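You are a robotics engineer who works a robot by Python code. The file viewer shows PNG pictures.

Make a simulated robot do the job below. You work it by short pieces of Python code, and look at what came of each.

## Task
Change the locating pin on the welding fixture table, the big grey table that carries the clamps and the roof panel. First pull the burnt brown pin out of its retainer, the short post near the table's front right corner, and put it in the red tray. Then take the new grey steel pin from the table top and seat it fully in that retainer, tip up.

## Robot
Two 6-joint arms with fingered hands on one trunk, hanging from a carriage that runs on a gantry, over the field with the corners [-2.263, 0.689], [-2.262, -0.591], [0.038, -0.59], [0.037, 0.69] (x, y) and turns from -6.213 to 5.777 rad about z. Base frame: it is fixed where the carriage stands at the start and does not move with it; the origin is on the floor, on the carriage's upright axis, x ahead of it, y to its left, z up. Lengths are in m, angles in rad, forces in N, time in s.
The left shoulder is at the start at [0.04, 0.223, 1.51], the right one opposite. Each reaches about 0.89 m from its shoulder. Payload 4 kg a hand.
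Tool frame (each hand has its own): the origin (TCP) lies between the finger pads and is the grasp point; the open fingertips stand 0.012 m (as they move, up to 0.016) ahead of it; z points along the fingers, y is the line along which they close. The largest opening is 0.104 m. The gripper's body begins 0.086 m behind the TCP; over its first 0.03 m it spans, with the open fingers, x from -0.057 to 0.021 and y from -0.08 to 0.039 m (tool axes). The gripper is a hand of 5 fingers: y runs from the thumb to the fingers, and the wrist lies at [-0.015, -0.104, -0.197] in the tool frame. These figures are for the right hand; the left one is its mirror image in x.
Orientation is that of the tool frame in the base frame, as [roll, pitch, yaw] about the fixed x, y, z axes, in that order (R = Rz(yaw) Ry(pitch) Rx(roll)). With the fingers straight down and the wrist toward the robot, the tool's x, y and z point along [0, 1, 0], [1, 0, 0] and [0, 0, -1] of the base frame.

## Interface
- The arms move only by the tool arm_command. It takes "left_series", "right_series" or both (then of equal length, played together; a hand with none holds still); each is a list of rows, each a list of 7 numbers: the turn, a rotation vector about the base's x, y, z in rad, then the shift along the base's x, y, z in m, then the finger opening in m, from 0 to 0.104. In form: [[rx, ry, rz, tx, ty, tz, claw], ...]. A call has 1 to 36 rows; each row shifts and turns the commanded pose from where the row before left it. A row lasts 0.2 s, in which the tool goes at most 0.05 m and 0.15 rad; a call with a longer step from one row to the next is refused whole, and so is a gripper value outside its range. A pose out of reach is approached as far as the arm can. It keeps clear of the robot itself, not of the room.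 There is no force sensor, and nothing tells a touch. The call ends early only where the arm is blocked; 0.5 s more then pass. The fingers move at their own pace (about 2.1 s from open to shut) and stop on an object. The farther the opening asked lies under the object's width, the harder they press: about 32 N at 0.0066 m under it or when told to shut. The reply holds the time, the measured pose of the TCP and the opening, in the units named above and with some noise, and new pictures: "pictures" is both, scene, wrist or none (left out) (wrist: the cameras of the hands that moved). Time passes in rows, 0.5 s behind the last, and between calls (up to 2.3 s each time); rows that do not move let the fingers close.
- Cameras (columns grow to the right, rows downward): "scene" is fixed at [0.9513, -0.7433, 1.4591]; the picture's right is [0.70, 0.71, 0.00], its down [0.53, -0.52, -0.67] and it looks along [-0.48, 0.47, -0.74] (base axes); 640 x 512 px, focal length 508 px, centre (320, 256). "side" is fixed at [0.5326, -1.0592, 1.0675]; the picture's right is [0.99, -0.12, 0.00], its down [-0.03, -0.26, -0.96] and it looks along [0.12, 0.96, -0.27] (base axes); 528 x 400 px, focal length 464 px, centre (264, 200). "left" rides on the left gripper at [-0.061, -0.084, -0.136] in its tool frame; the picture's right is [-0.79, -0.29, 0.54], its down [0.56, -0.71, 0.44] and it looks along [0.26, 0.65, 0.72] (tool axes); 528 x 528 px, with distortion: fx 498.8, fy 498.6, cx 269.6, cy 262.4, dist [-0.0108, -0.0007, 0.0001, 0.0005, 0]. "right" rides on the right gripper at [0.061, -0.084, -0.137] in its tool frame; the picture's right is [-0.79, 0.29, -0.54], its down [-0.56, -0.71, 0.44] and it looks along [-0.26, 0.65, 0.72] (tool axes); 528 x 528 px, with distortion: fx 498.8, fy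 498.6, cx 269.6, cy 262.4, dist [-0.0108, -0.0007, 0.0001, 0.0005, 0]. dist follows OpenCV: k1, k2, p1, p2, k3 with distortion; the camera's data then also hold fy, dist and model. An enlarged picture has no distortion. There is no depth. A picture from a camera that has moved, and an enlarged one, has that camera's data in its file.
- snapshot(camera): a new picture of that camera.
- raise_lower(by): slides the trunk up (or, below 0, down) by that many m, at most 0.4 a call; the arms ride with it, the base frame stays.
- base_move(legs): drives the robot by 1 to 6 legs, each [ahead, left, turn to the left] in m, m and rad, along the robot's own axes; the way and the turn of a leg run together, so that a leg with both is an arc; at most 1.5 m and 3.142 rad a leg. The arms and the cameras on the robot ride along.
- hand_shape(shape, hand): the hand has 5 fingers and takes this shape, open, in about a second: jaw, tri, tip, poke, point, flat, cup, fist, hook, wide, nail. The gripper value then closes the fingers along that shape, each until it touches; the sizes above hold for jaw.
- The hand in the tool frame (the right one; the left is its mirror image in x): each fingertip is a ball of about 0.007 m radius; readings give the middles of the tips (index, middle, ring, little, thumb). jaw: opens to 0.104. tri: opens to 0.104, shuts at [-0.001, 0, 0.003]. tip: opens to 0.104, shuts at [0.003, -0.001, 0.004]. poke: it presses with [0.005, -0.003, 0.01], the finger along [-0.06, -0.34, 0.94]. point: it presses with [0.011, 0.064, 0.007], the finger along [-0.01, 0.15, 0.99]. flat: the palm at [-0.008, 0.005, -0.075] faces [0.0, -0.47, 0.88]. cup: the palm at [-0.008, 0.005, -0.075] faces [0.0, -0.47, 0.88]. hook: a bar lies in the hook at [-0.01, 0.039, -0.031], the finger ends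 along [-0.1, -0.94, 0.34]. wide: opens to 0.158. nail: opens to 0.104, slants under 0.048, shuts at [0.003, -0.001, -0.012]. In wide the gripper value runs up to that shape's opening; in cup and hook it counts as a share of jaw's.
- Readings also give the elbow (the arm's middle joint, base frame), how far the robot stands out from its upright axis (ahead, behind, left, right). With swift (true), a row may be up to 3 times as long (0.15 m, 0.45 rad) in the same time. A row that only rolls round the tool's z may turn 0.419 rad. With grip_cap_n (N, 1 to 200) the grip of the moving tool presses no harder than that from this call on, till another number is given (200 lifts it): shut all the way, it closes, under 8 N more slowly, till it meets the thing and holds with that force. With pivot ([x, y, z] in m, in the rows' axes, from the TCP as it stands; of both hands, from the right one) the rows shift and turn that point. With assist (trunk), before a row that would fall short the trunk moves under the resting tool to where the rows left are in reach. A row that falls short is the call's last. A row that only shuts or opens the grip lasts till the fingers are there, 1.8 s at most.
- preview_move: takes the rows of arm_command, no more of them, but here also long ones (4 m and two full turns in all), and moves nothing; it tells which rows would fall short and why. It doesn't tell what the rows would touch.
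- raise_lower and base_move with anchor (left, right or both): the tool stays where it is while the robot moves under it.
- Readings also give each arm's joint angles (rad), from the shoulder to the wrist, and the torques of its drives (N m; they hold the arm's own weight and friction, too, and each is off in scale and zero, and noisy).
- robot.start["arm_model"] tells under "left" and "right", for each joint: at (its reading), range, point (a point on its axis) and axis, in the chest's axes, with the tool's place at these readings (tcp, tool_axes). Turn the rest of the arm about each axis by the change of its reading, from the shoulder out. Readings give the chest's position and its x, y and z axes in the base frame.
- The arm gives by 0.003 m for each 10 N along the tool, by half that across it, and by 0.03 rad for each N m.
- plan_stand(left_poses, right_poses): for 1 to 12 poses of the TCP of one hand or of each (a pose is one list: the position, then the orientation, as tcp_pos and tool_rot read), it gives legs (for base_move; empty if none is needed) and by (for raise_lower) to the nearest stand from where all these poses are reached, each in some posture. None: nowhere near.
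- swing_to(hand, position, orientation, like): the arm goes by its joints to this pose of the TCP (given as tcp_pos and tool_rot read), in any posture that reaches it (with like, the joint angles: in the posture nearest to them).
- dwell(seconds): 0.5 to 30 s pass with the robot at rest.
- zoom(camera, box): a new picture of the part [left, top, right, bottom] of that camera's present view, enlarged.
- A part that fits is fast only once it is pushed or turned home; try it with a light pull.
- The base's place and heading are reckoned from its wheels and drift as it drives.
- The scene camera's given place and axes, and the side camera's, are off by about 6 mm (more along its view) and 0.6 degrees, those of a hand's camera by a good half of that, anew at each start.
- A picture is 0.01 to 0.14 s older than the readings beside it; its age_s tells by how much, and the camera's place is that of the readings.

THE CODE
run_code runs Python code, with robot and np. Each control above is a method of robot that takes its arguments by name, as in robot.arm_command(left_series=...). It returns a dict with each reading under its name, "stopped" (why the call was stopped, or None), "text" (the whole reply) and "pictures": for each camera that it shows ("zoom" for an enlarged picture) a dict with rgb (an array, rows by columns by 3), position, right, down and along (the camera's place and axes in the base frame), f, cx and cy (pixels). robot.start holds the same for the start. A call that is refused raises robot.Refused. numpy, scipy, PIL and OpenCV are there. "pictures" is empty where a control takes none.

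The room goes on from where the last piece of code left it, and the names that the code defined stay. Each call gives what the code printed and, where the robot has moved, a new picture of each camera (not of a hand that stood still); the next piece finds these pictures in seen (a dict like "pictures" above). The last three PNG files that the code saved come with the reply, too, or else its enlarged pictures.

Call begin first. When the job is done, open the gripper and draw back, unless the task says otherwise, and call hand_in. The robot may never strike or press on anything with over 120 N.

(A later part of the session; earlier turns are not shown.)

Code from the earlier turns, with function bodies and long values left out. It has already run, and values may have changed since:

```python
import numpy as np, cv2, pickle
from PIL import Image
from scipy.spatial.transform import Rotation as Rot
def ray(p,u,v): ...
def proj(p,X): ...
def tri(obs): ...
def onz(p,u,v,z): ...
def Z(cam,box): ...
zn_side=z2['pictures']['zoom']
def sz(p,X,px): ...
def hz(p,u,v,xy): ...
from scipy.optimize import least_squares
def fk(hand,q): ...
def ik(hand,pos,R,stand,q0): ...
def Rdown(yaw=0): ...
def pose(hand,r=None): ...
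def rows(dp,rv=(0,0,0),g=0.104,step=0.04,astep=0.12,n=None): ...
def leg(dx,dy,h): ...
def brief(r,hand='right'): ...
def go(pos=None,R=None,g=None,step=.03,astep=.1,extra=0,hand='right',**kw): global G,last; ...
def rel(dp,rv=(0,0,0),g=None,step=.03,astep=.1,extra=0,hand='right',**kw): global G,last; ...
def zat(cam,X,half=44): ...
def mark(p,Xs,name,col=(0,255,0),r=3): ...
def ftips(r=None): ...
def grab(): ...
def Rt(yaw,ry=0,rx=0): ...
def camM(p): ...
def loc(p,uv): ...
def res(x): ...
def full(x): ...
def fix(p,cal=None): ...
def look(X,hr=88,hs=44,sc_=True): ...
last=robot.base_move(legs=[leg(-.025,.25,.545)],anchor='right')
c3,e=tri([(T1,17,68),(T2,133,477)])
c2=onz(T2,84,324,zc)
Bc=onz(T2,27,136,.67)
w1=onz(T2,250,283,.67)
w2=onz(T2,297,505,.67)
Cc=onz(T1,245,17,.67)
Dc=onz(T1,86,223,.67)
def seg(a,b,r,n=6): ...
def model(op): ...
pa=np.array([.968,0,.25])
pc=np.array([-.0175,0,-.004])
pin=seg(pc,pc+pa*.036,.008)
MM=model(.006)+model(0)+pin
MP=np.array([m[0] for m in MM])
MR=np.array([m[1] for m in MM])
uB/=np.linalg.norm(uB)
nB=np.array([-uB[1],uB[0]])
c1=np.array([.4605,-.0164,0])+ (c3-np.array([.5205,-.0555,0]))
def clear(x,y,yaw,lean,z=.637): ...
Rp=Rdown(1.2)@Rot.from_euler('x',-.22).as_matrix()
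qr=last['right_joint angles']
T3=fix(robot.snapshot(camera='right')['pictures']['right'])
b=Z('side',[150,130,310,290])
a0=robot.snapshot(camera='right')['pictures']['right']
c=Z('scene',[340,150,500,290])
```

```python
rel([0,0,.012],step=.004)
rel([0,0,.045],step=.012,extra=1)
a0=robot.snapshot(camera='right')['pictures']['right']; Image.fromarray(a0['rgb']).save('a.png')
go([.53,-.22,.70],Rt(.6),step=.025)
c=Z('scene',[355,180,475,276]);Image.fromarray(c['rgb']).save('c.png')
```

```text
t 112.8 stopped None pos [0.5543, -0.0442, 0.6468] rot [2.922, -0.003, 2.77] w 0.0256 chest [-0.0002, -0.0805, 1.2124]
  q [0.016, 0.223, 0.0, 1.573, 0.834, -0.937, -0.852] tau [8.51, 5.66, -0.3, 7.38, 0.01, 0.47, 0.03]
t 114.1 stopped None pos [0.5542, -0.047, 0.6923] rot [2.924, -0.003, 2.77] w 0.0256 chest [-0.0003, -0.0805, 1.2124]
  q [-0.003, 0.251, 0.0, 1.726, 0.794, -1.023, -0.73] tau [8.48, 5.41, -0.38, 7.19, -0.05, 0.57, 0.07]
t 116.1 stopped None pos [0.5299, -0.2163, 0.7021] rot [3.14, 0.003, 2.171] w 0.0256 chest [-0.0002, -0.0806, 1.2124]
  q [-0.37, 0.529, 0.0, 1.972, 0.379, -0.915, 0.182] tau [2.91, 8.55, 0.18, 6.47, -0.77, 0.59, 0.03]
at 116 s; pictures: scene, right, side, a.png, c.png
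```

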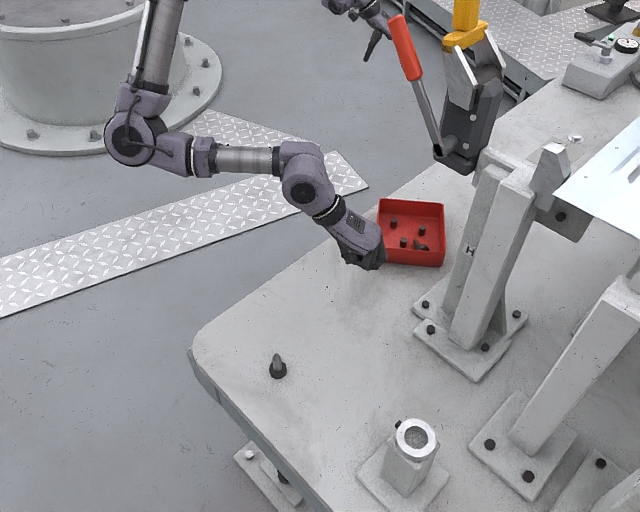

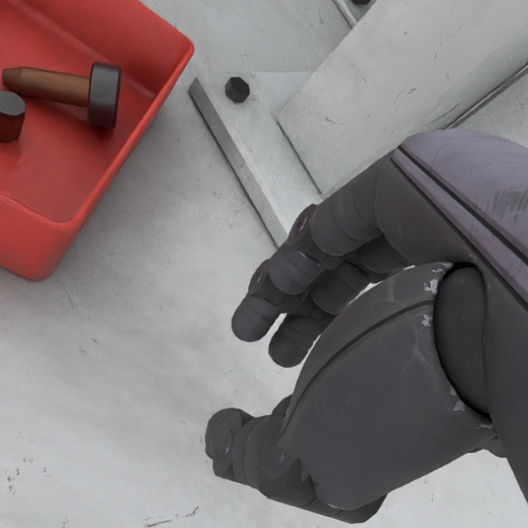

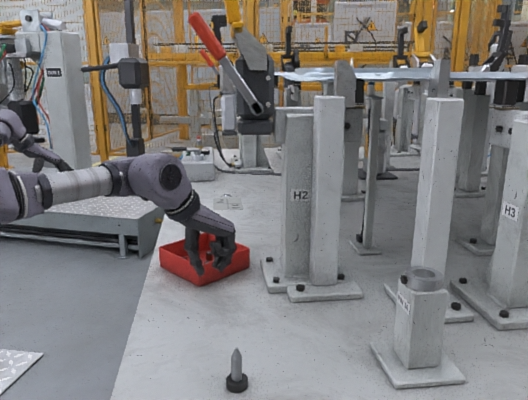

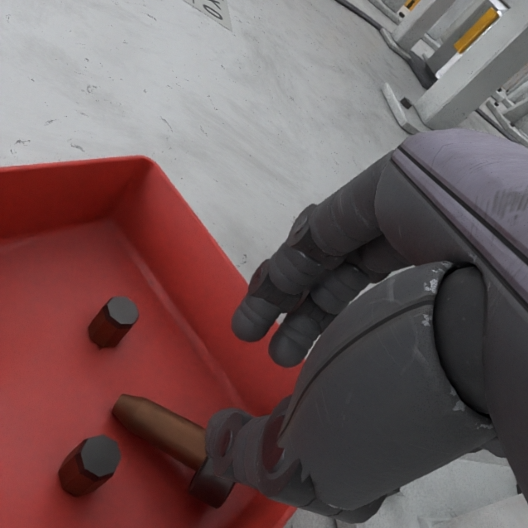

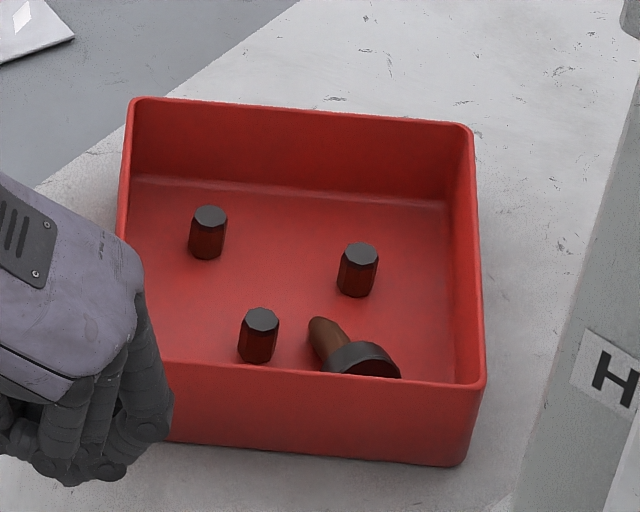

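```python
go([.52,-.24,.765],Rt(.3),g=.045,step=.02)
last=robot.base_move(legs=[leg(.027,-.25,.545)]); brief(last); print(last['robot x, y, heading'])
go([.54,-.45,.745],Rt(0),extra=1)
NEW=np.array([.567,-.467,.655])
N=[fix(zat('right',NEW,100))]
go([.562,-.467,.71],Rt(0),step=.015,extra=1)
N.append(fix(zat('right',NEW,110)))
b=zat('side',NEW+[0,0,.02],55)
```

```text
t 117.3 stopped None pos [0.5199, -0.2403, 0.7622] rot [-3.141, 0.003, 1.868] w 0.0443 chest [0.0, -0.0807, 1.2124]
  q [-0.478, 0.654, 0.0, 2.173, 0.173, -1.073, 0.7] tau [1.82, 8.78, -0.23, 6.28, -1.15, 0.39, 0.07]
t 119.4 stopped None pos [0.5471, -0.4911, 0.7628] rot [-3.14, 0.001, 1.869] w 0.0443 chest [0.0286, -0.3305, 1.2114]
  q [-0.478, 0.66, 0.0, 2.173, 0.176, -1.07, 0.7] tau [1.47, 9.85, -0.27, 6.15, -1.0, 0.57, 0.08]
[0.0298, -0.3307, 0.538]
t 120.8 stopped None pos [0.5407, -0.4499, 0.7441] rot [-3.141, -0.004, 1.571] w 0.0443 chest [0.0286, -0.3303, 1.2114]
  q [-0.293, 0.215, 0.0, 2.096, -0.18, -1.274, 0.67] tau [2.72, 5.36, -0.15, 7.61, -1.1, 0.55, 0.04]
t 122.1 stopped None pos [0.5612, -0.4682, 0.7107] rot [3.14, 0.005, 1.573] w 0.0443 chest [0.0286, -0.3304, 1.2114]
  q [-0.29, 0.284, 0.0, 1.958, -0.143, -1.148, 0.723] tau [4.05, 6.31, -0.12, 7.36, -1.31, 0.54, 0.02]
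at 122 s; pictures: scene, right, left, side, 209_zoom.png, 212_zoom.png, 214_zoom.png
```

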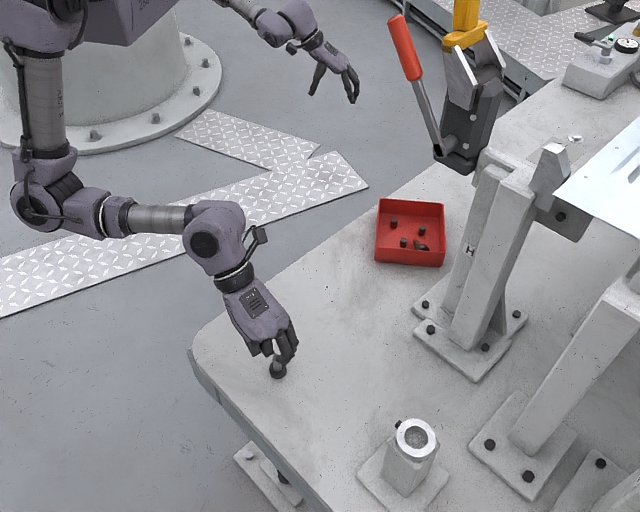

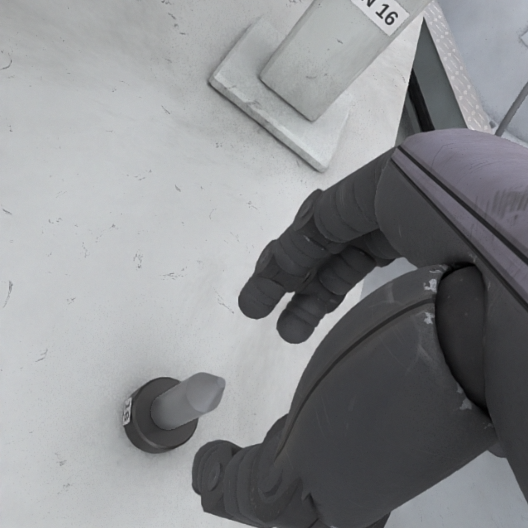

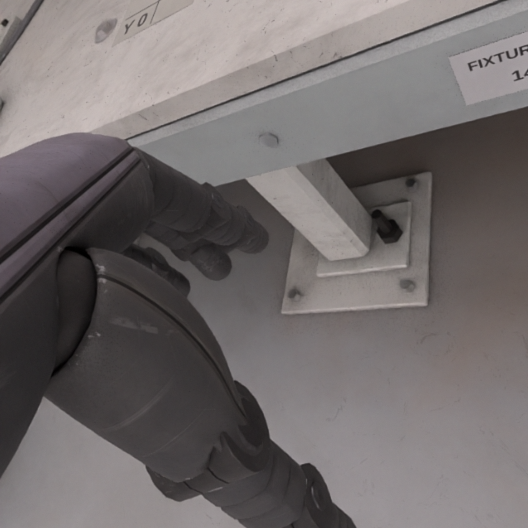

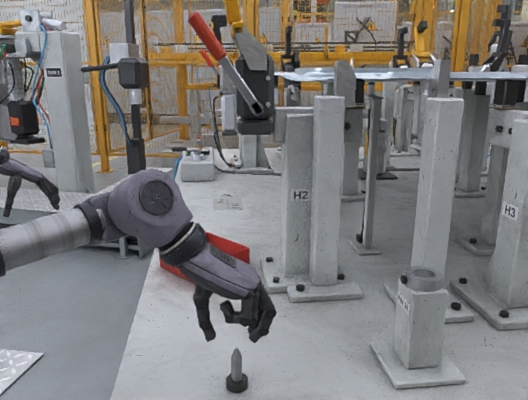

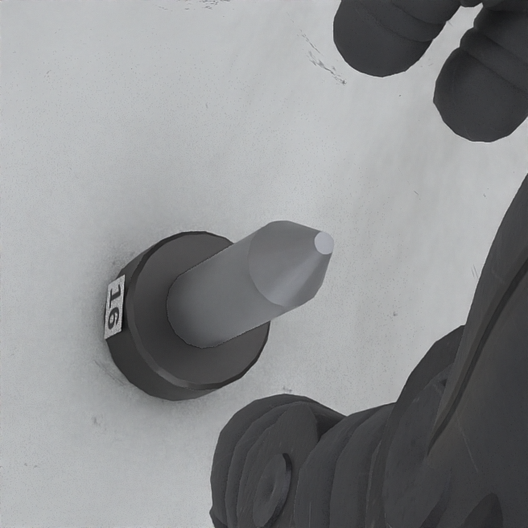

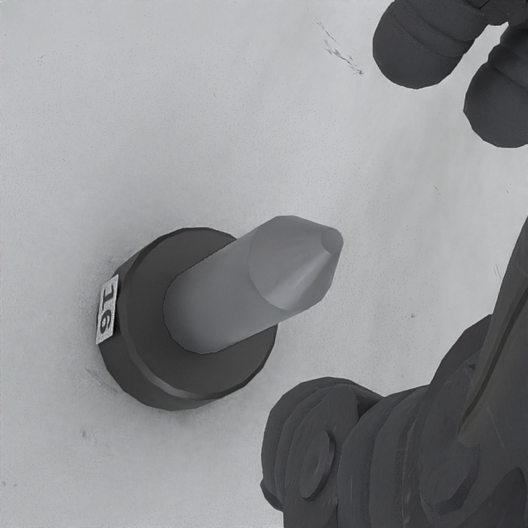

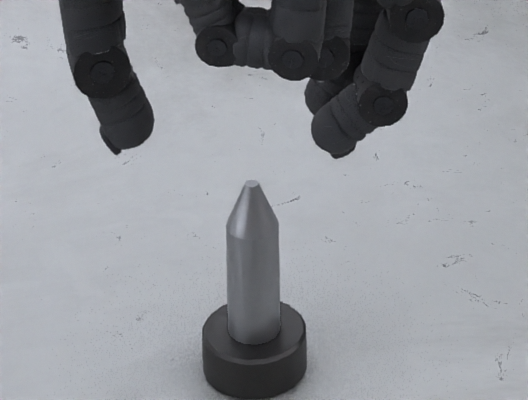

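```python
print(tri([(N[0],323,243),(N[1],332,241)]))
t0=onz(N[0],323,243,.6856); t1=onz(N[1],332,241,.6856); print(t0,t1)
k0=onz(N[0],197,308,.634); k1=onz(N[1],198,310,.634); print(k0,k1)
print(hz(b,251,183,t1[:2]),hz(zn_side,266,122,t1[:2]))
NEW=np.array([*( (t0+2*t1)/3)[:2],.649])
Rn=Rdown(0)@Rot.from_euler('x',-.06).as_matrix()
Pn=NEW-Rn@np.array([-.0013,-.002,.0035]); print(Pn)
go(Pn+[0,0,.045],Rn,g=.04,step=.012,extra=1)
go(Pn,Rn,step=.009,extra=1)
print(ftips())
a=fix(Z('right',[130,280,350,500])); mark(a,[[*NEW[:2],.6856],[*NEW[:2],.634],*ftips()],'a.png')
b=Z('side',[184,321,288,400]); Image.fromarray(b['rgb']).save('b.png')
```

```text
(array([ 0.5984, -0.4902,  0.6261]), [5.683123540399319e-05, 5.683123540404714e-05])
[ 0.5671 -0.4672  0.6856] [ 0.5678 -0.4681  0.6856]
[ 0.5675 -0.4669  0.634 ] [ 0.5685 -0.4679  0.634 ]
[ 0.5633 -0.4679  0.6821] [ 0.5634 -0.4679  0.6822]
[ 0.5694 -0.4665  0.6526]
t 123.0 stopped None pos [0.5699, -0.4661, 0.6982] rot [3.081, 0.0, 1.572] w 0.0399 chest [0.0286, -0.3304, 1.2114]
  q [-0.29, 0.257, 0.0, 1.892, -0.209, -1.035, 0.745] tau [3.34, 5.72, -0.38, 7.61, -1.19, 0.52, 0.12]
t 124.6 stopped None pos [0.5691, -0.466, 0.6528] rot [3.081, 0.0, 1.572] w 0.0399 chest [0.0287, -0.3303, 1.2114]
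  q [-0.276, 0.223, 0.0, 1.733, -0.257, -0.894, 0.773] tau [2.59, 6.38, -0.18, 7.57, -1.13, 0.47, 0.08]
[[ 0.5964 -0.4587  0.6502]
 [ 0.5958 -0.4759  0.6501]
 [ 0.5585 -0.4918  0.7078]
 [ 0.5558 -0.5081  0.7127]
 [ 0.5411 -0.4666  0.6481]]
at 125 s; pictures: scene, right, side, a.png, b.png
```

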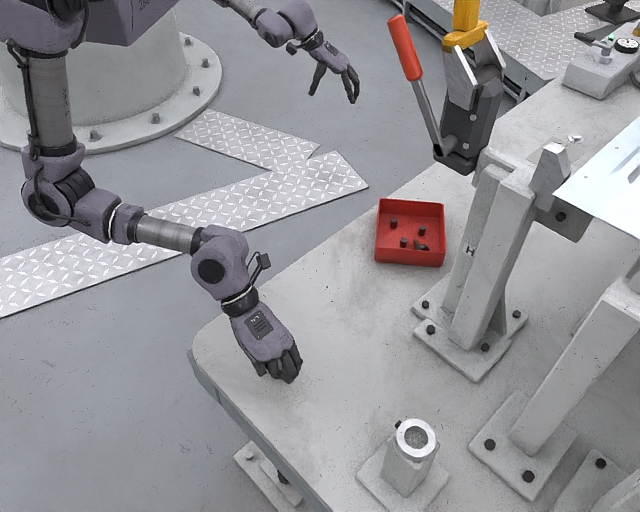

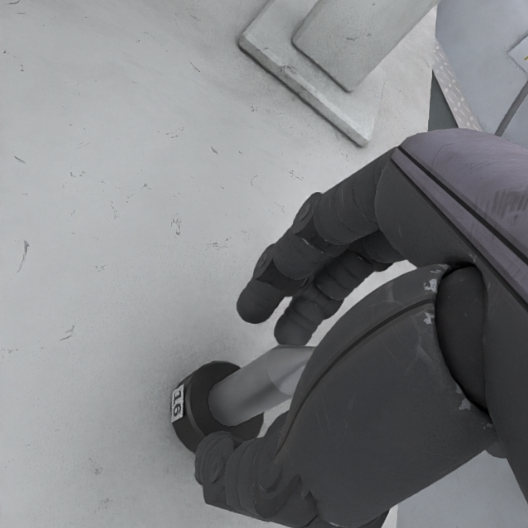

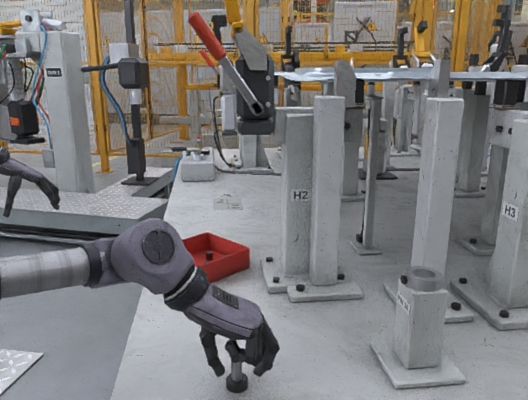

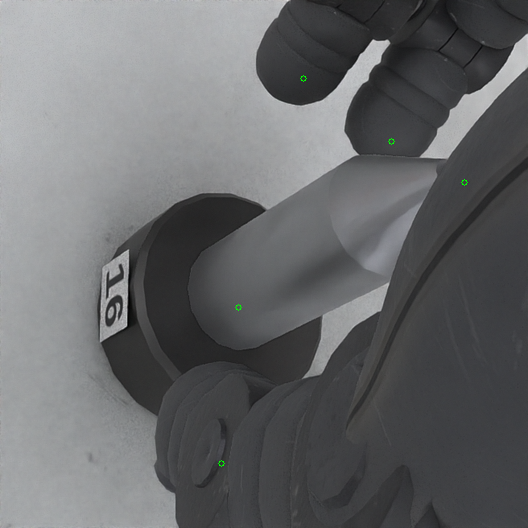

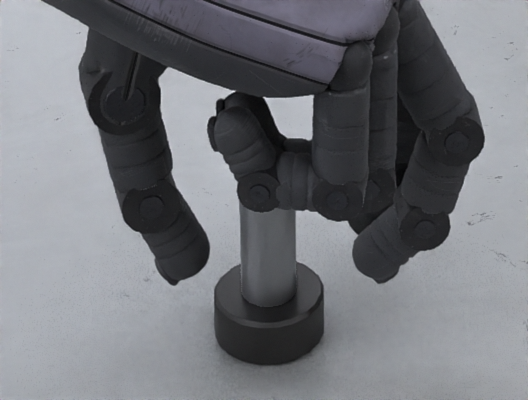

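```python
a_ref=a; b_ref=b
rel([0,0,0],g=0.0,extra=4,grip_cap_n=5)
print(last['right_fingertips'])
b0=Z('side',[184,321,288,400])
rel([0,0,0],g=0.0,extra=8,grip_cap_n=10)
print(last['right_fingertips'])
a=fix(Z('right',[130,280,350,500])); Image.fromarray(a['rgb']).save('a.png')
b=Z('side',[184,321,288,400]); Image.fromarray(np.hstack([b0['rgb'],b['rgb']])).save('b.png')
```

```text
t 127.2 stopped None pos [0.5697, -0.4662, 0.6526] rot [3.081, 0.0, 1.572] w 0.0071 chest [0.0286, -0.3305, 1.2114]
  q [-0.278, 0.223, 0.0, 1.737, -0.257, -0.894, 0.773] tau [3.71, 6.16, 0.06, 7.31, -1.03, 0.32, 0.07]
[[0.0056, 0.0073, 0.0042], [-0.0099, 0.0063, 0.0035], [-0.027, -0.0056, -0.0614], [-0.0419, -0.0095, -0.0655], [0.0004, -0.017, 0.003]]
t 129.1 stopped None pos [0.5699, -0.4664, 0.6523] rot [3.081, 0.0, 1.572] w 0.0076 chest [0.0286, -0.3305, 1.2114]
  q [-0.278, 0.223, 0.0, 1.735, -0.257, -0.894, 0.773] tau [3.53, 6.31, -0.01, 7.26, -1.16, 0.53, 0.08]
[[0.0056, 0.0073, 0.0042], [-0.0104, 0.0062, 0.0034], [-0.0271, -0.0052, -0.064], [-0.0426, -0.0068, -0.0703], [0.0004, -0.017, 0.003]]
at 129 s; pictures: scene, right, side, a.png, b.png
```

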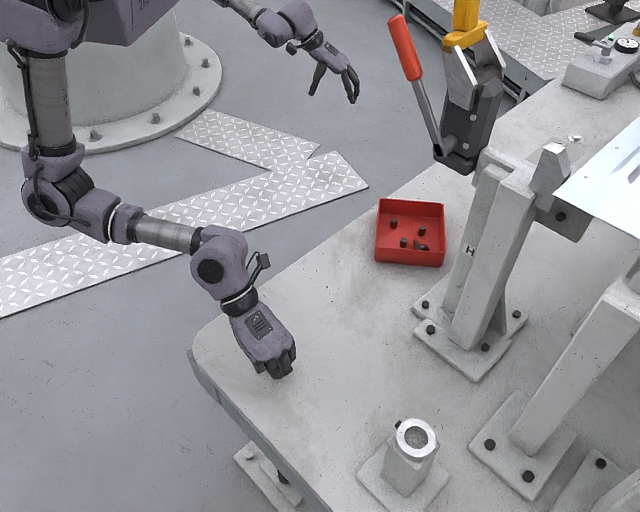

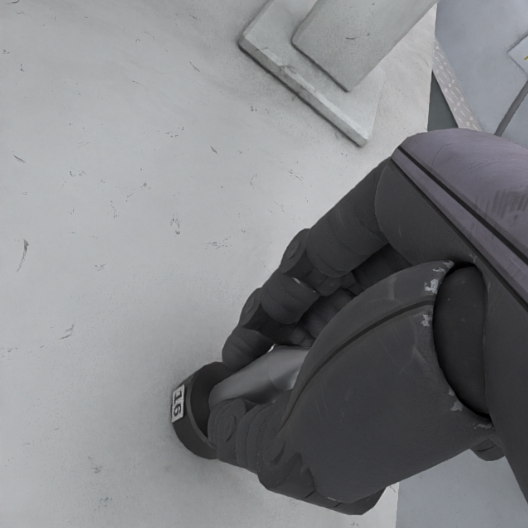

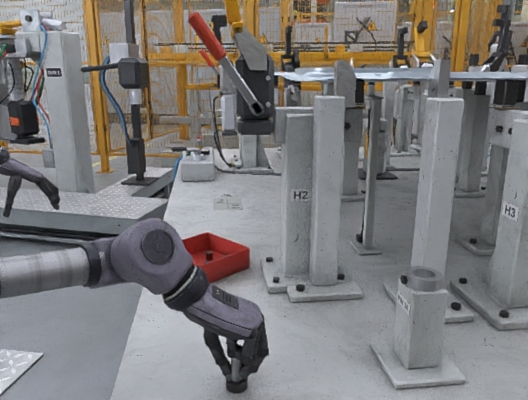

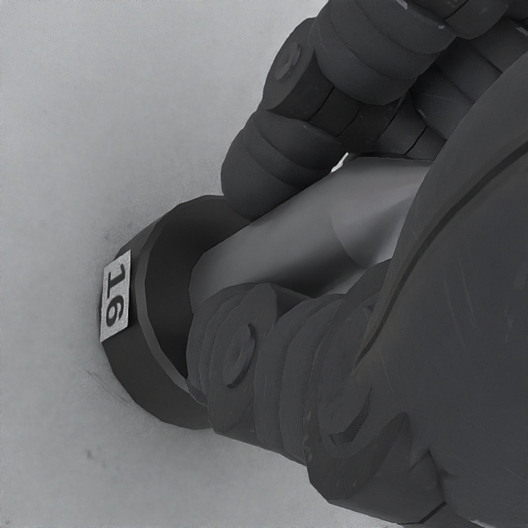

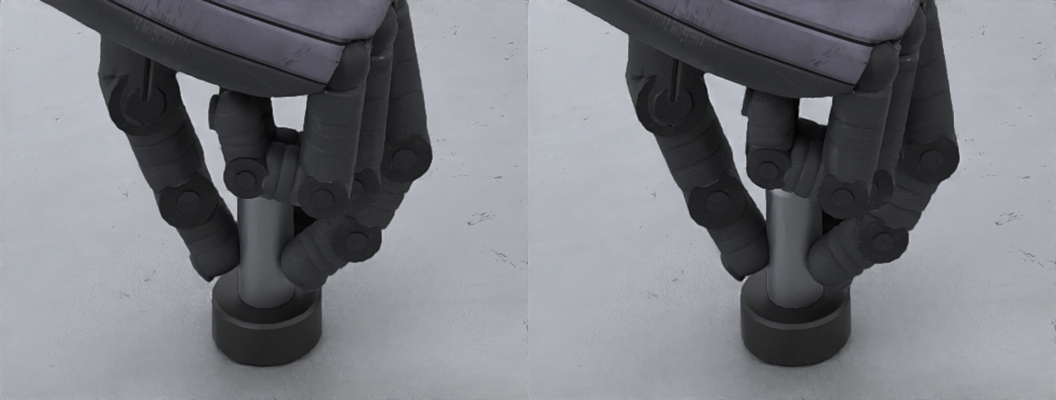

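```python
Pgrip=pose('right')
rel([0,0,.005],step=.002,extra=1); print(last['right_fingertips'])
a0=Z('right',[130,280,350,500]); b0=Z('side',[184,321,288,400])
last=robot.dwell(seconds=5); brief(last)
rr=[]
for d in ([.012,0,0],[-.012,0,0],[0,.012,0],[0,-.012,0]): rr+=rows(d,g=0,step=.012)*2+[[0,0,0,0,0,0,0]]
last=robot.arm_command(right_series=rr+rr); brief(last); print(last['right_fingertips'])
a1=Z('right',[130,280,350,500]); b1=Z('side',[184,321,288,400])
Image.fromarray(np.hstack([a0['rgb'],a1['rgb']])).save('a.png'); Image.fromarray(np.hstack([b0['rgb'],b1['rgb']])).save('b.png')
```

```text
t 130.0 stopped None pos [0.5703, -0.4672, 0.6562] rot [3.081, 0.0, 1.572] w 0.0075 chest [0.0285, -0.3304, 1.2114]
  q [-0.279, 0.225, 0.0, 1.752, -0.253, -0.906, 0.77] tau [3.32, 6.53, -0.22, 7.88, -1.21, 0.51, 0.1]
[[0.0056, 0.0073, 0.0042], [-0.0104, 0.0062, 0.0034], [-0.0271, -0.0052, -0.064], [-0.0426, -0.0068, -0.0703], [0.0014, -0.0163, 0.0031]]
t 135.0 stopped None pos [0.5703, -0.4672, 0.6561] rot [3.081, 0.0, 1.572] w 0.0067 chest [0.0286, -0.3304, 1.2114]
  q [-0.279, 0.225, 0.0, 1.751, -0.253, -0.906, 0.77] tau [4.31, 5.81, 0.24, 7.87, -1.28, 0.57, 0.07]
t 140.0 stopped None pos [0.5686, -0.4669, 0.6576] rot [3.083, -0.003, 1.568] w 0.0071 chest [0.0286, -0.3306, 1.2114]
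  q [-0.278, 0.225, 0.0, 1.751, -0.253, -0.909, 0.773] tau [3.96, 5.91, -0.34, 7.84, -1.2, 0.61, 0.09]
[[0.0056, 0.0073, 0.0042], [-0.0104, 0.0062, 0.0034], [-0.0274, -0.0042, -0.0648], [-0.0429, -0.0067, -0.0715], [-0.0002, -0.0161, 0.003]]
at 140 s; pictures: scene, right, side, a.png, b.png
```

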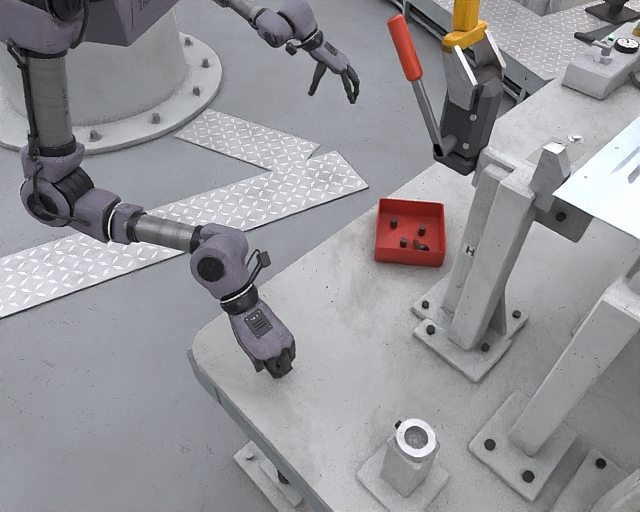

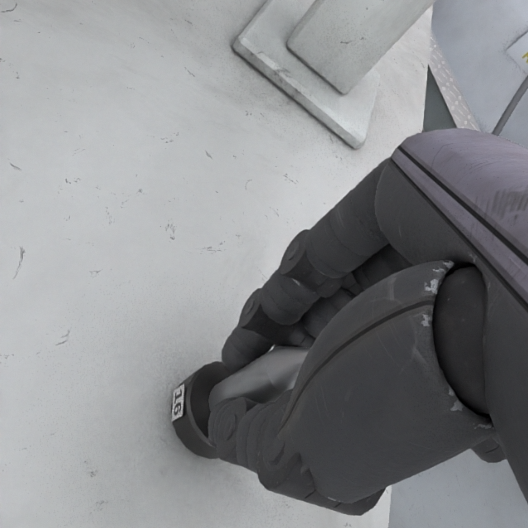

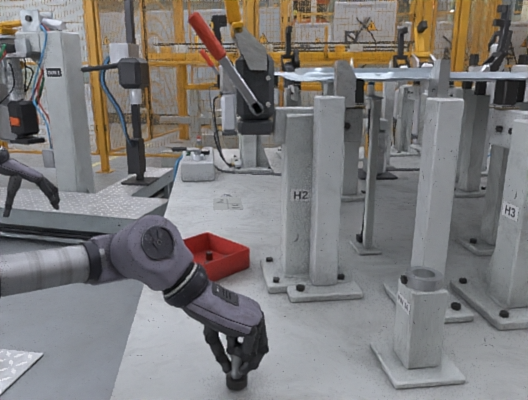

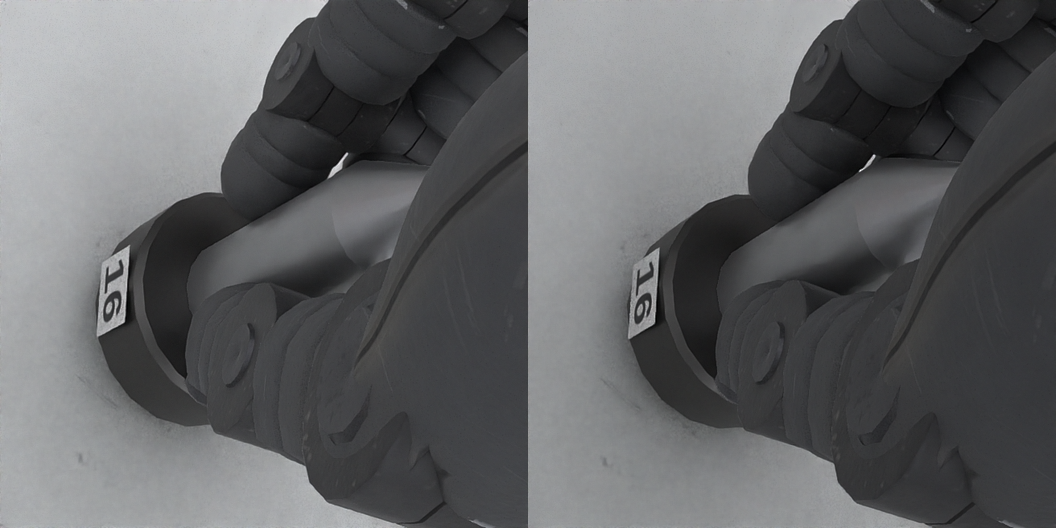

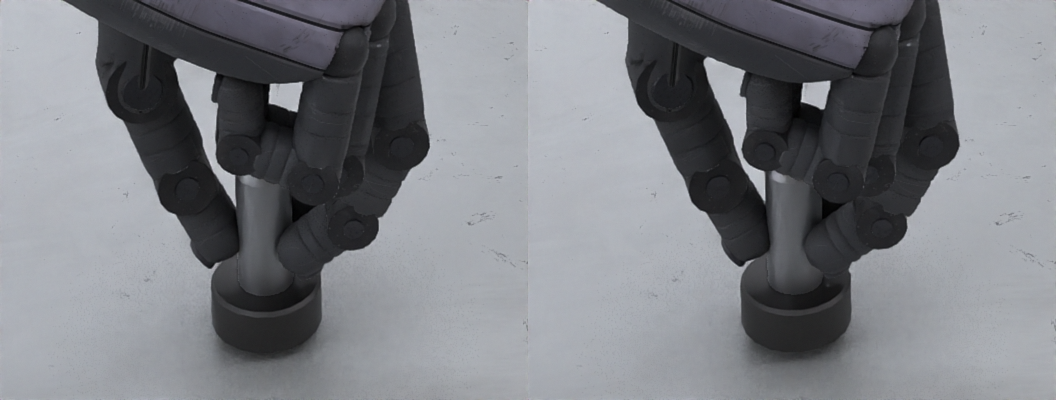

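```python
go([.72,-.435,.662],Rn,step=.01,extra=1); print(last['right_fingertips'])
a1=Z('right',[130,280,350,500]); b1=zat('side',pose('right')[0],52)
```

```text
t 143.8 stopped None pos [0.7208, -0.4346, 0.662] rot [3.085, -0.003, 1.568] w 0.007 chest [0.0283, -0.3305, 1.2114]
  q [0.192, 0.262, 0.0, 1.264, -0.138, -0.86, 0.637] tau [11.98, 7.4, -0.2, 8.41, -1.29, 0.79, 0.17]
[[0.0056, 0.0073, 0.0042], [-0.0104, 0.0062, 0.0034], [-0.0274, -0.0042, -0.0648], [-0.0429, -0.0067, -0.0715], [-0.0002, -0.0161, 0.003]]
at 144 s; pictures: scene, right, side, 236_zoom.png, 238_zoom.png
```

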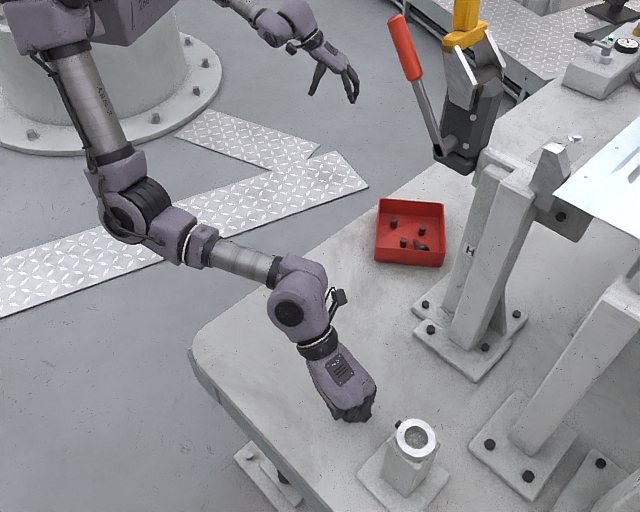

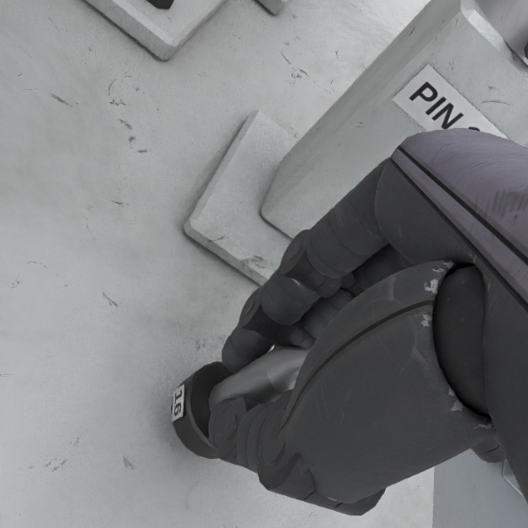

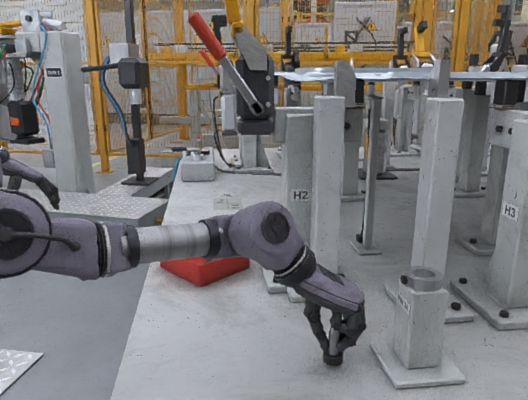

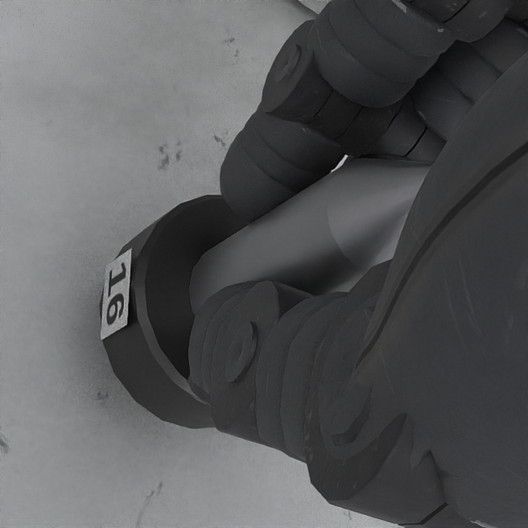

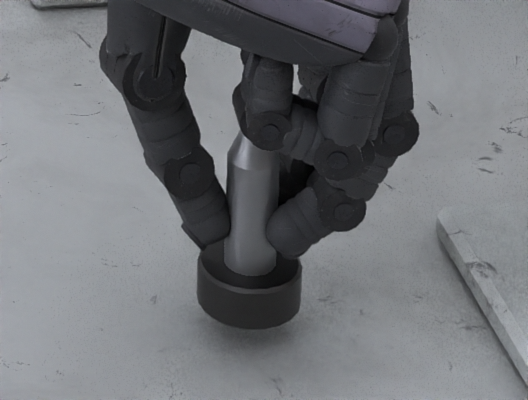

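```python
go([.735,-.435,.825],Rn,step=.012)
assert last['right_grip_width']>.005
go([.815,-.445,.825],Rn,step=.01,extra=1)
H0=fix(zat('right',[.851,-.4497,.774],100))
go([.854,-.4477,.817],Rn,step=.007,extra=2); print(last['right_fingertips'])
H1=fix(Z('right',[110,290,330,510])); Hs=Z('side',[380,225,468,292])
```

```text
t 147.0 stopped None pos [0.7361, -0.4348, 0.8243] rot [3.078, 0.006, 1.574] w 0.007 chest [0.0286, -0.3304, 1.2114]
  q [0.257, 0.382, 0.0, 1.682, 0.012, -1.326, 0.559] tau [13.54, 9.14, -0.43, 7.25, -1.21, 0.61, 0.03]
t 149.6 stopped None pos [0.816, -0.4442, 0.8264] rot [3.086, -0.002, 1.571] w 0.007 chest [0.0285, -0.3304, 1.2114]
  q [0.494, 0.403, 0.0, 1.319, 0.065, -1.197, 0.466] tau [17.08, 9.07, 0.01, 7.13, -1.25, 0.72, 0.02]
t 151.4 stopped None pos [0.8527, -0.4488, 0.8162] rot [3.082, 0.003, 1.57] w 0.007 chest [0.0284, -0.3305, 1.2114]
  q [0.62, 0.394, 0.0, 1.08, 0.054, -1.073, 0.41] tau [17.58, 8.8, 0.0, 8.07, -1.23, 0.88, 0.12]
[[0.0056, 0.0073, 0.0042], [-0.0104, 0.0062, 0.0034], [-0.0274, -0.0042, -0.0648], [-0.0429, -0.0067, -0.0715], [-0.0002, -0.0161, 0.003]]
at 151 s; pictures: scene, right, side, 243_zoom.png, 245_zoom.png, 246_zoom.png
```

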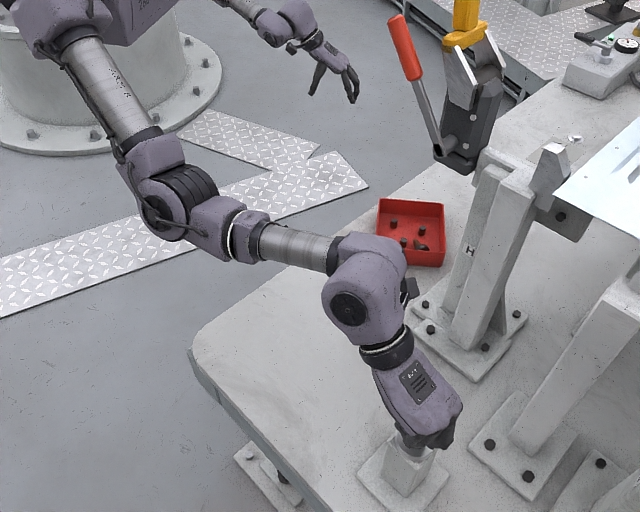

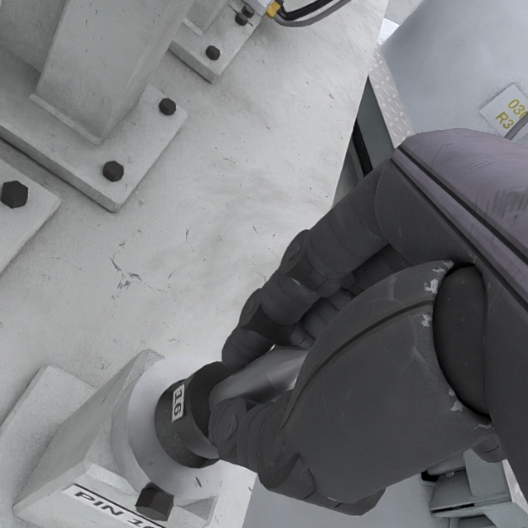

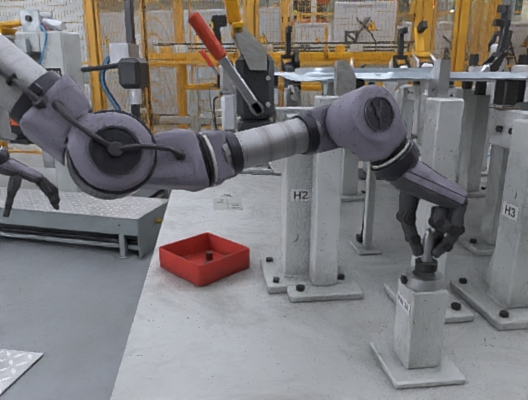

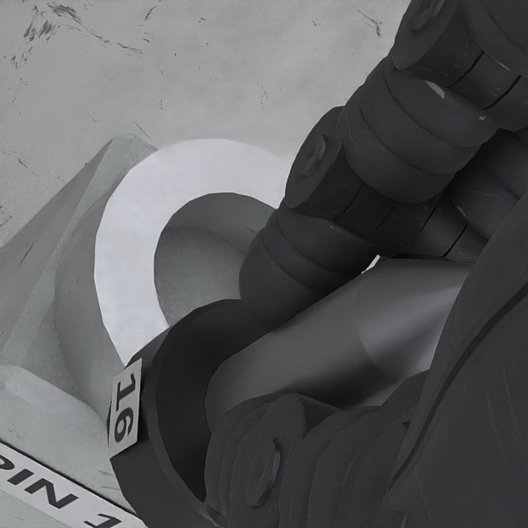

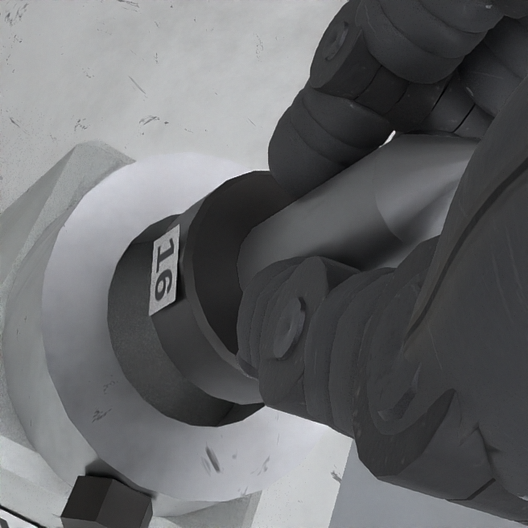

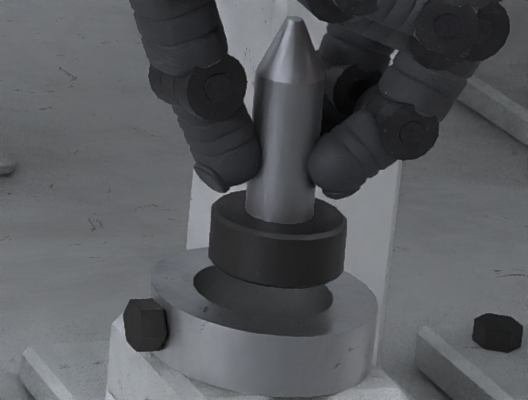

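```python
def circ(c,r,n=48,axis=(0,0,1)):
    a=np.array(axis,float); a/=np.linalg.norm(a); u=np.cross(a,[0,1,0]); u/=np.linalg.norm(u); v=np.cross(a,u)
    t=np.linspace(0,2*np.pi,n+1); return np.array(c)+r*(np.cos(t)[:,None]*u+np.sin(t)[:,None]*v)
def fitc(p,pts,z,r=None):
    Q=np.array([onz(p,u,v,z)[:2] for u,v in pts])
    f=lambda x: np.hypot(*(Q-x[:2]).T)-(r or x[2])
    s=least_squares(f,[*Q.mean(0),.017] if r is None else Q.mean(0)+[.005,-.005]); return s.x,np.abs(s.fun).max()
def bright(im,g=.55): return (255*(im/255.)**g).astype(np.uint8)
def over(p,cs,name,scale=2):
    im=cv2.resize(bright(p['rgb']),None,fx=scale,fy=scale,interpolation=cv2.INTER_CUBIC)
    for C,col in cs:
        for u,v in proj(p,C): cv2.circle(im,(int(round(u*scale)),int(round(v*scale))),1,col,-1)
    Image.fromarray(im).save(name)
bp=[(108,312),(113,278),(130,246),(160,221),(118,360),(140,397),(180,421),(215,427),(250,416)]
rp=[(42,300),(48,255),(75,200),(130,163),(190,153),(55,385),(100,455),(170,495),(225,501)]
print(fitc(H1,bp,.774),fitc(H1,rp,.774))
print(fitc(H0,[(153,265),(160,232),(185,203),(222,192),(255,198),(160,305)],.774),fitc(H0,[(95,270),(100,220),(130,172),(175,143),(215,138),(270,153),(105,325)],.774))
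BORE=np.array([*fitc(H1,bp,.774,.0175)[0],.774]); print(BORE)
# side camera shifted so that the bore is where the hand camera has it
def sfix(p):
    q=dict(p); o,d=ray(Hs,263.5,299); X=o+d*np.dot(BORE-o,d); q['position']=np.array(p['position'])+(BORE-X); return q
p,R=pose('right')
ct=np.array([.852,-.4497,.7975])
over(H1,[(circ(BORE,.0175),(0,255,0)),(circ(ct,.015),(255,0,0)),(circ(ct-[0,0,.013],.016),(255,255,0)),(circ(ct,.008),(255,0,0))],'a.png')
over(sfix(Hs),[(circ(BORE,.0175),(0,255,0)),(circ(ct,.015),(255,0,0)),(circ(ct-[0,0,.013],.016),(255,255,0)),(circ(ct,.008),(255,0,0))],'b.png')
```

```text
(array([ 0.8494, -0.4497,  0.0166]), np.float64(0.00020741729588609134)) (array([ 0.8496, -0.4495,  0.0271]), np.float64(0.0005523368547018931))
(array([ 0.8518, -0.4495,  0.0165]), np.float64(7.006480741615292e-05)) (array([ 0.8517, -0.4498,  0.0271]), np.float64(0.000166120816551249))
[ 0.8503 -0.4504  0.774 ]
at 151 s; pictures: a.png, b.png
```

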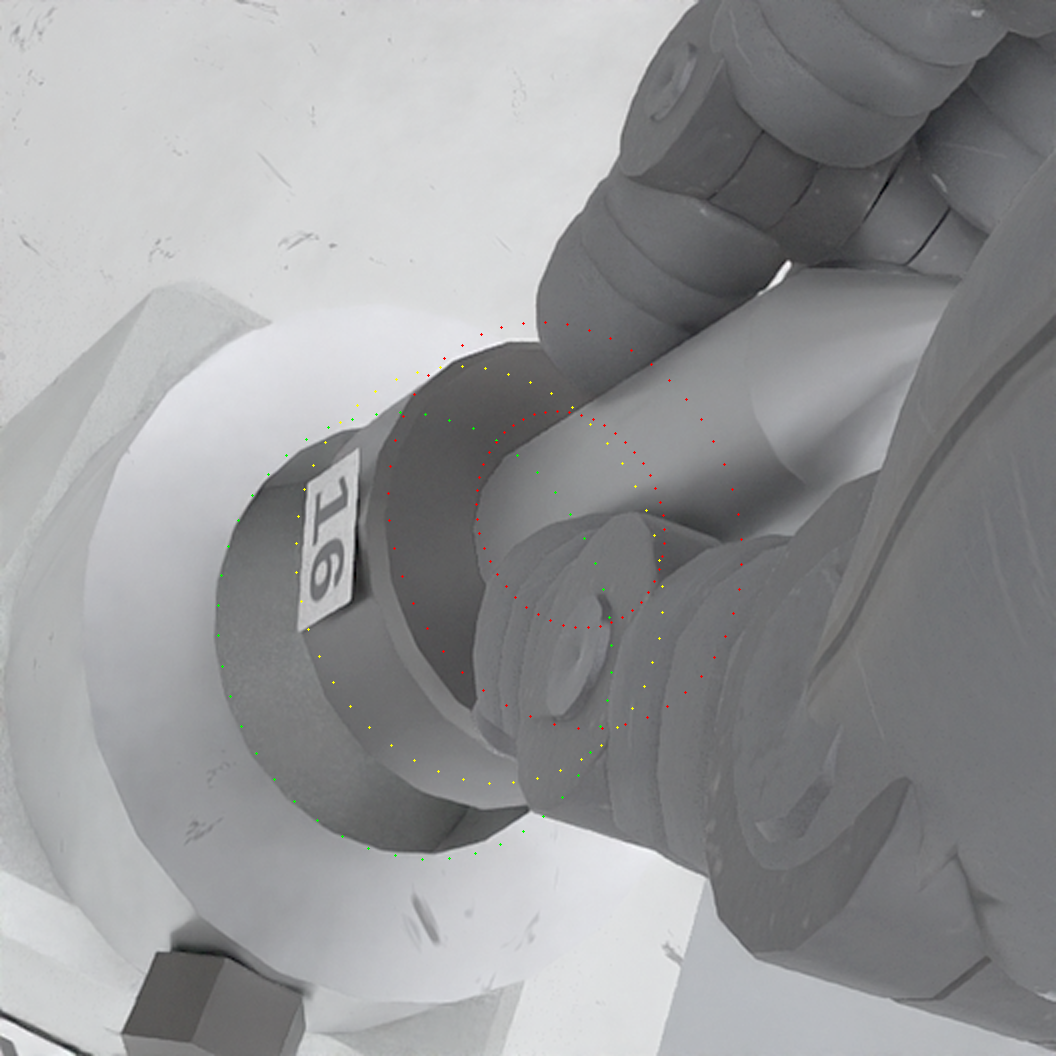

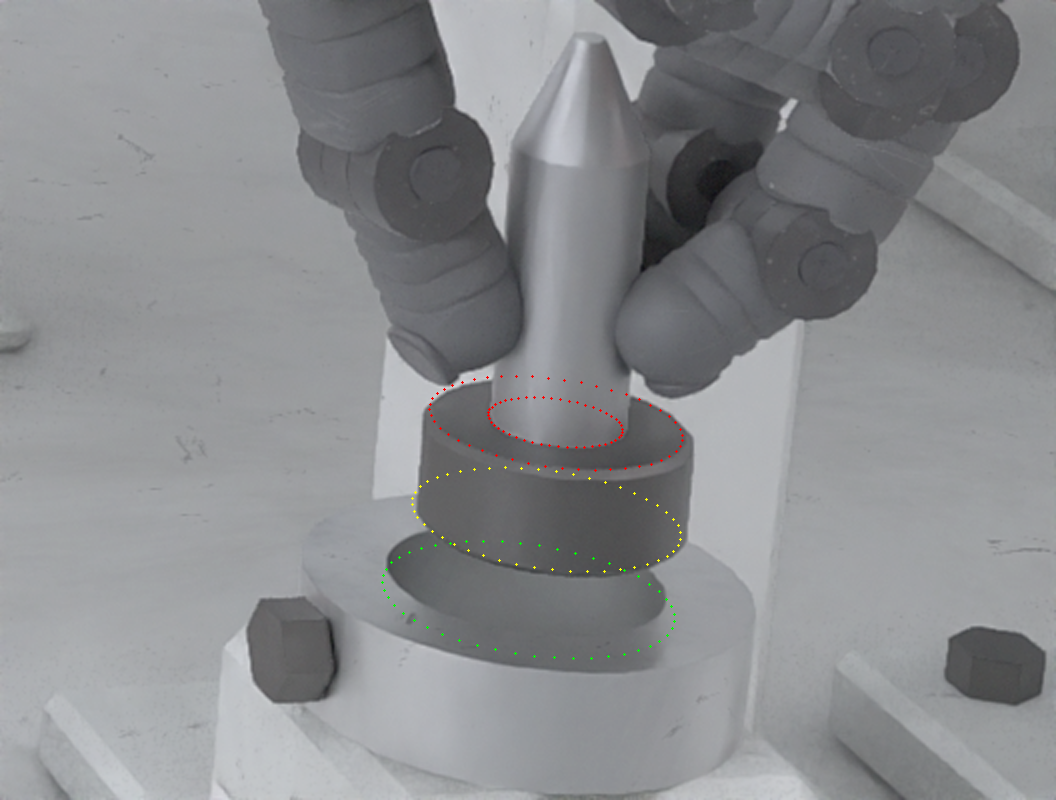

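```python
BORE=np.array([*fitc(H1,bp,.774)[0][:2],.774])
def sfix(p):
    q=dict(p); o,d=ray(Hs,263,290); X=o+d*np.dot(BORE-o,d); q['position']=np.array(p['position'])+(BORE-X); return q
def cdist(p,C,pts):
    U=proj(p,C); out=[]
    for q in pts:
        A=U[:-1]; D=U[1:]-A; t=np.clip(((q-A)*D).sum(1)/(D*D).sum(1),0,1); d=np.linalg.norm(A+t[:,None]*D-q,axis=1); i=d.argmin()
        out.append(d[i]*np.sign(D[i,0]*(q-A[i])[1]-D[i,1]*(q-A[i])[0]))
    return out
Hs2=sfix(Hs)
obs=[(H1,.001,.016,np.array([(302,628),(332,692),(375,750),(440,795),(500,808)])/2),
     (H1,.013,.016,np.array([(368,500),(372,590),(400,665),(450,725)])/2),
     (H1,.014,.015,np.array([(386,510),(395,600),(440,680),(455,360),(510,342)])/2),
     (Hs2,.001,.016,np.array([(417,505),(688,535),(585,572),(480,555),(660,563)])/2),
     (Hs2,.014,.015,np.array([(430,412),(684,436),(590,469),(480,452)])/2)]
def f(x):
    a=np.array([x[3],x[4],1]); a/=np.linalg.norm(a); r=[]
    for p,h,rad,pts in obs: r+=cdist(p,circ(x[:3]+a*h,rad,96,a),pts)
    r+=list(proj(Hs2,x[:3]+a*.0656)-np.array([588,37])/2)
    r+=[*(np.array(cdist(H1,circ(x[:3]+a*.050,.008,96,a),np.array([(752,370),(760,430),(790,470)])/2))*.5)]
    return np.array(r)
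s=least_squares(f,[.852,-.451,.783,0,0],x_scale=[1e-3]*3+[.02]*2); x=s.x; print(x,x[:3]-BORE,s.fun.round(1))
a=np.array([x[3],x[4],1]); cs=[(circ(BORE,.0166),(0,255,0)),(circ(x[:3]+a*.014,.015,axis=a),(255,0,0)),(circ(x[:3]+a*.001,.016,axis=a),(255,255,0)),(circ(x[:3]+a*.05,.008,axis=a),(255,0,0))]
over(H1,cs,'a.png'); over(Hs2,cs,'b.png')
```

```text
[ 0.8515 -0.4506  0.7818 -0.0274 -0.0074] [ 0.0021 -0.0009  0.0078] [-1.3 -3.5 -1.9  1.3  3.8 -0.8  0.3  1.8  1.9 -0.8  0.6  0.   4.4  2.2
  0.5  0.5 -0.   0.2  1.   1.4 -1.3 -1.1  0.3  0.3 -2.4 -0.9  0.2 -1.2]
at 151 s; pictures: a.png, b.png
```

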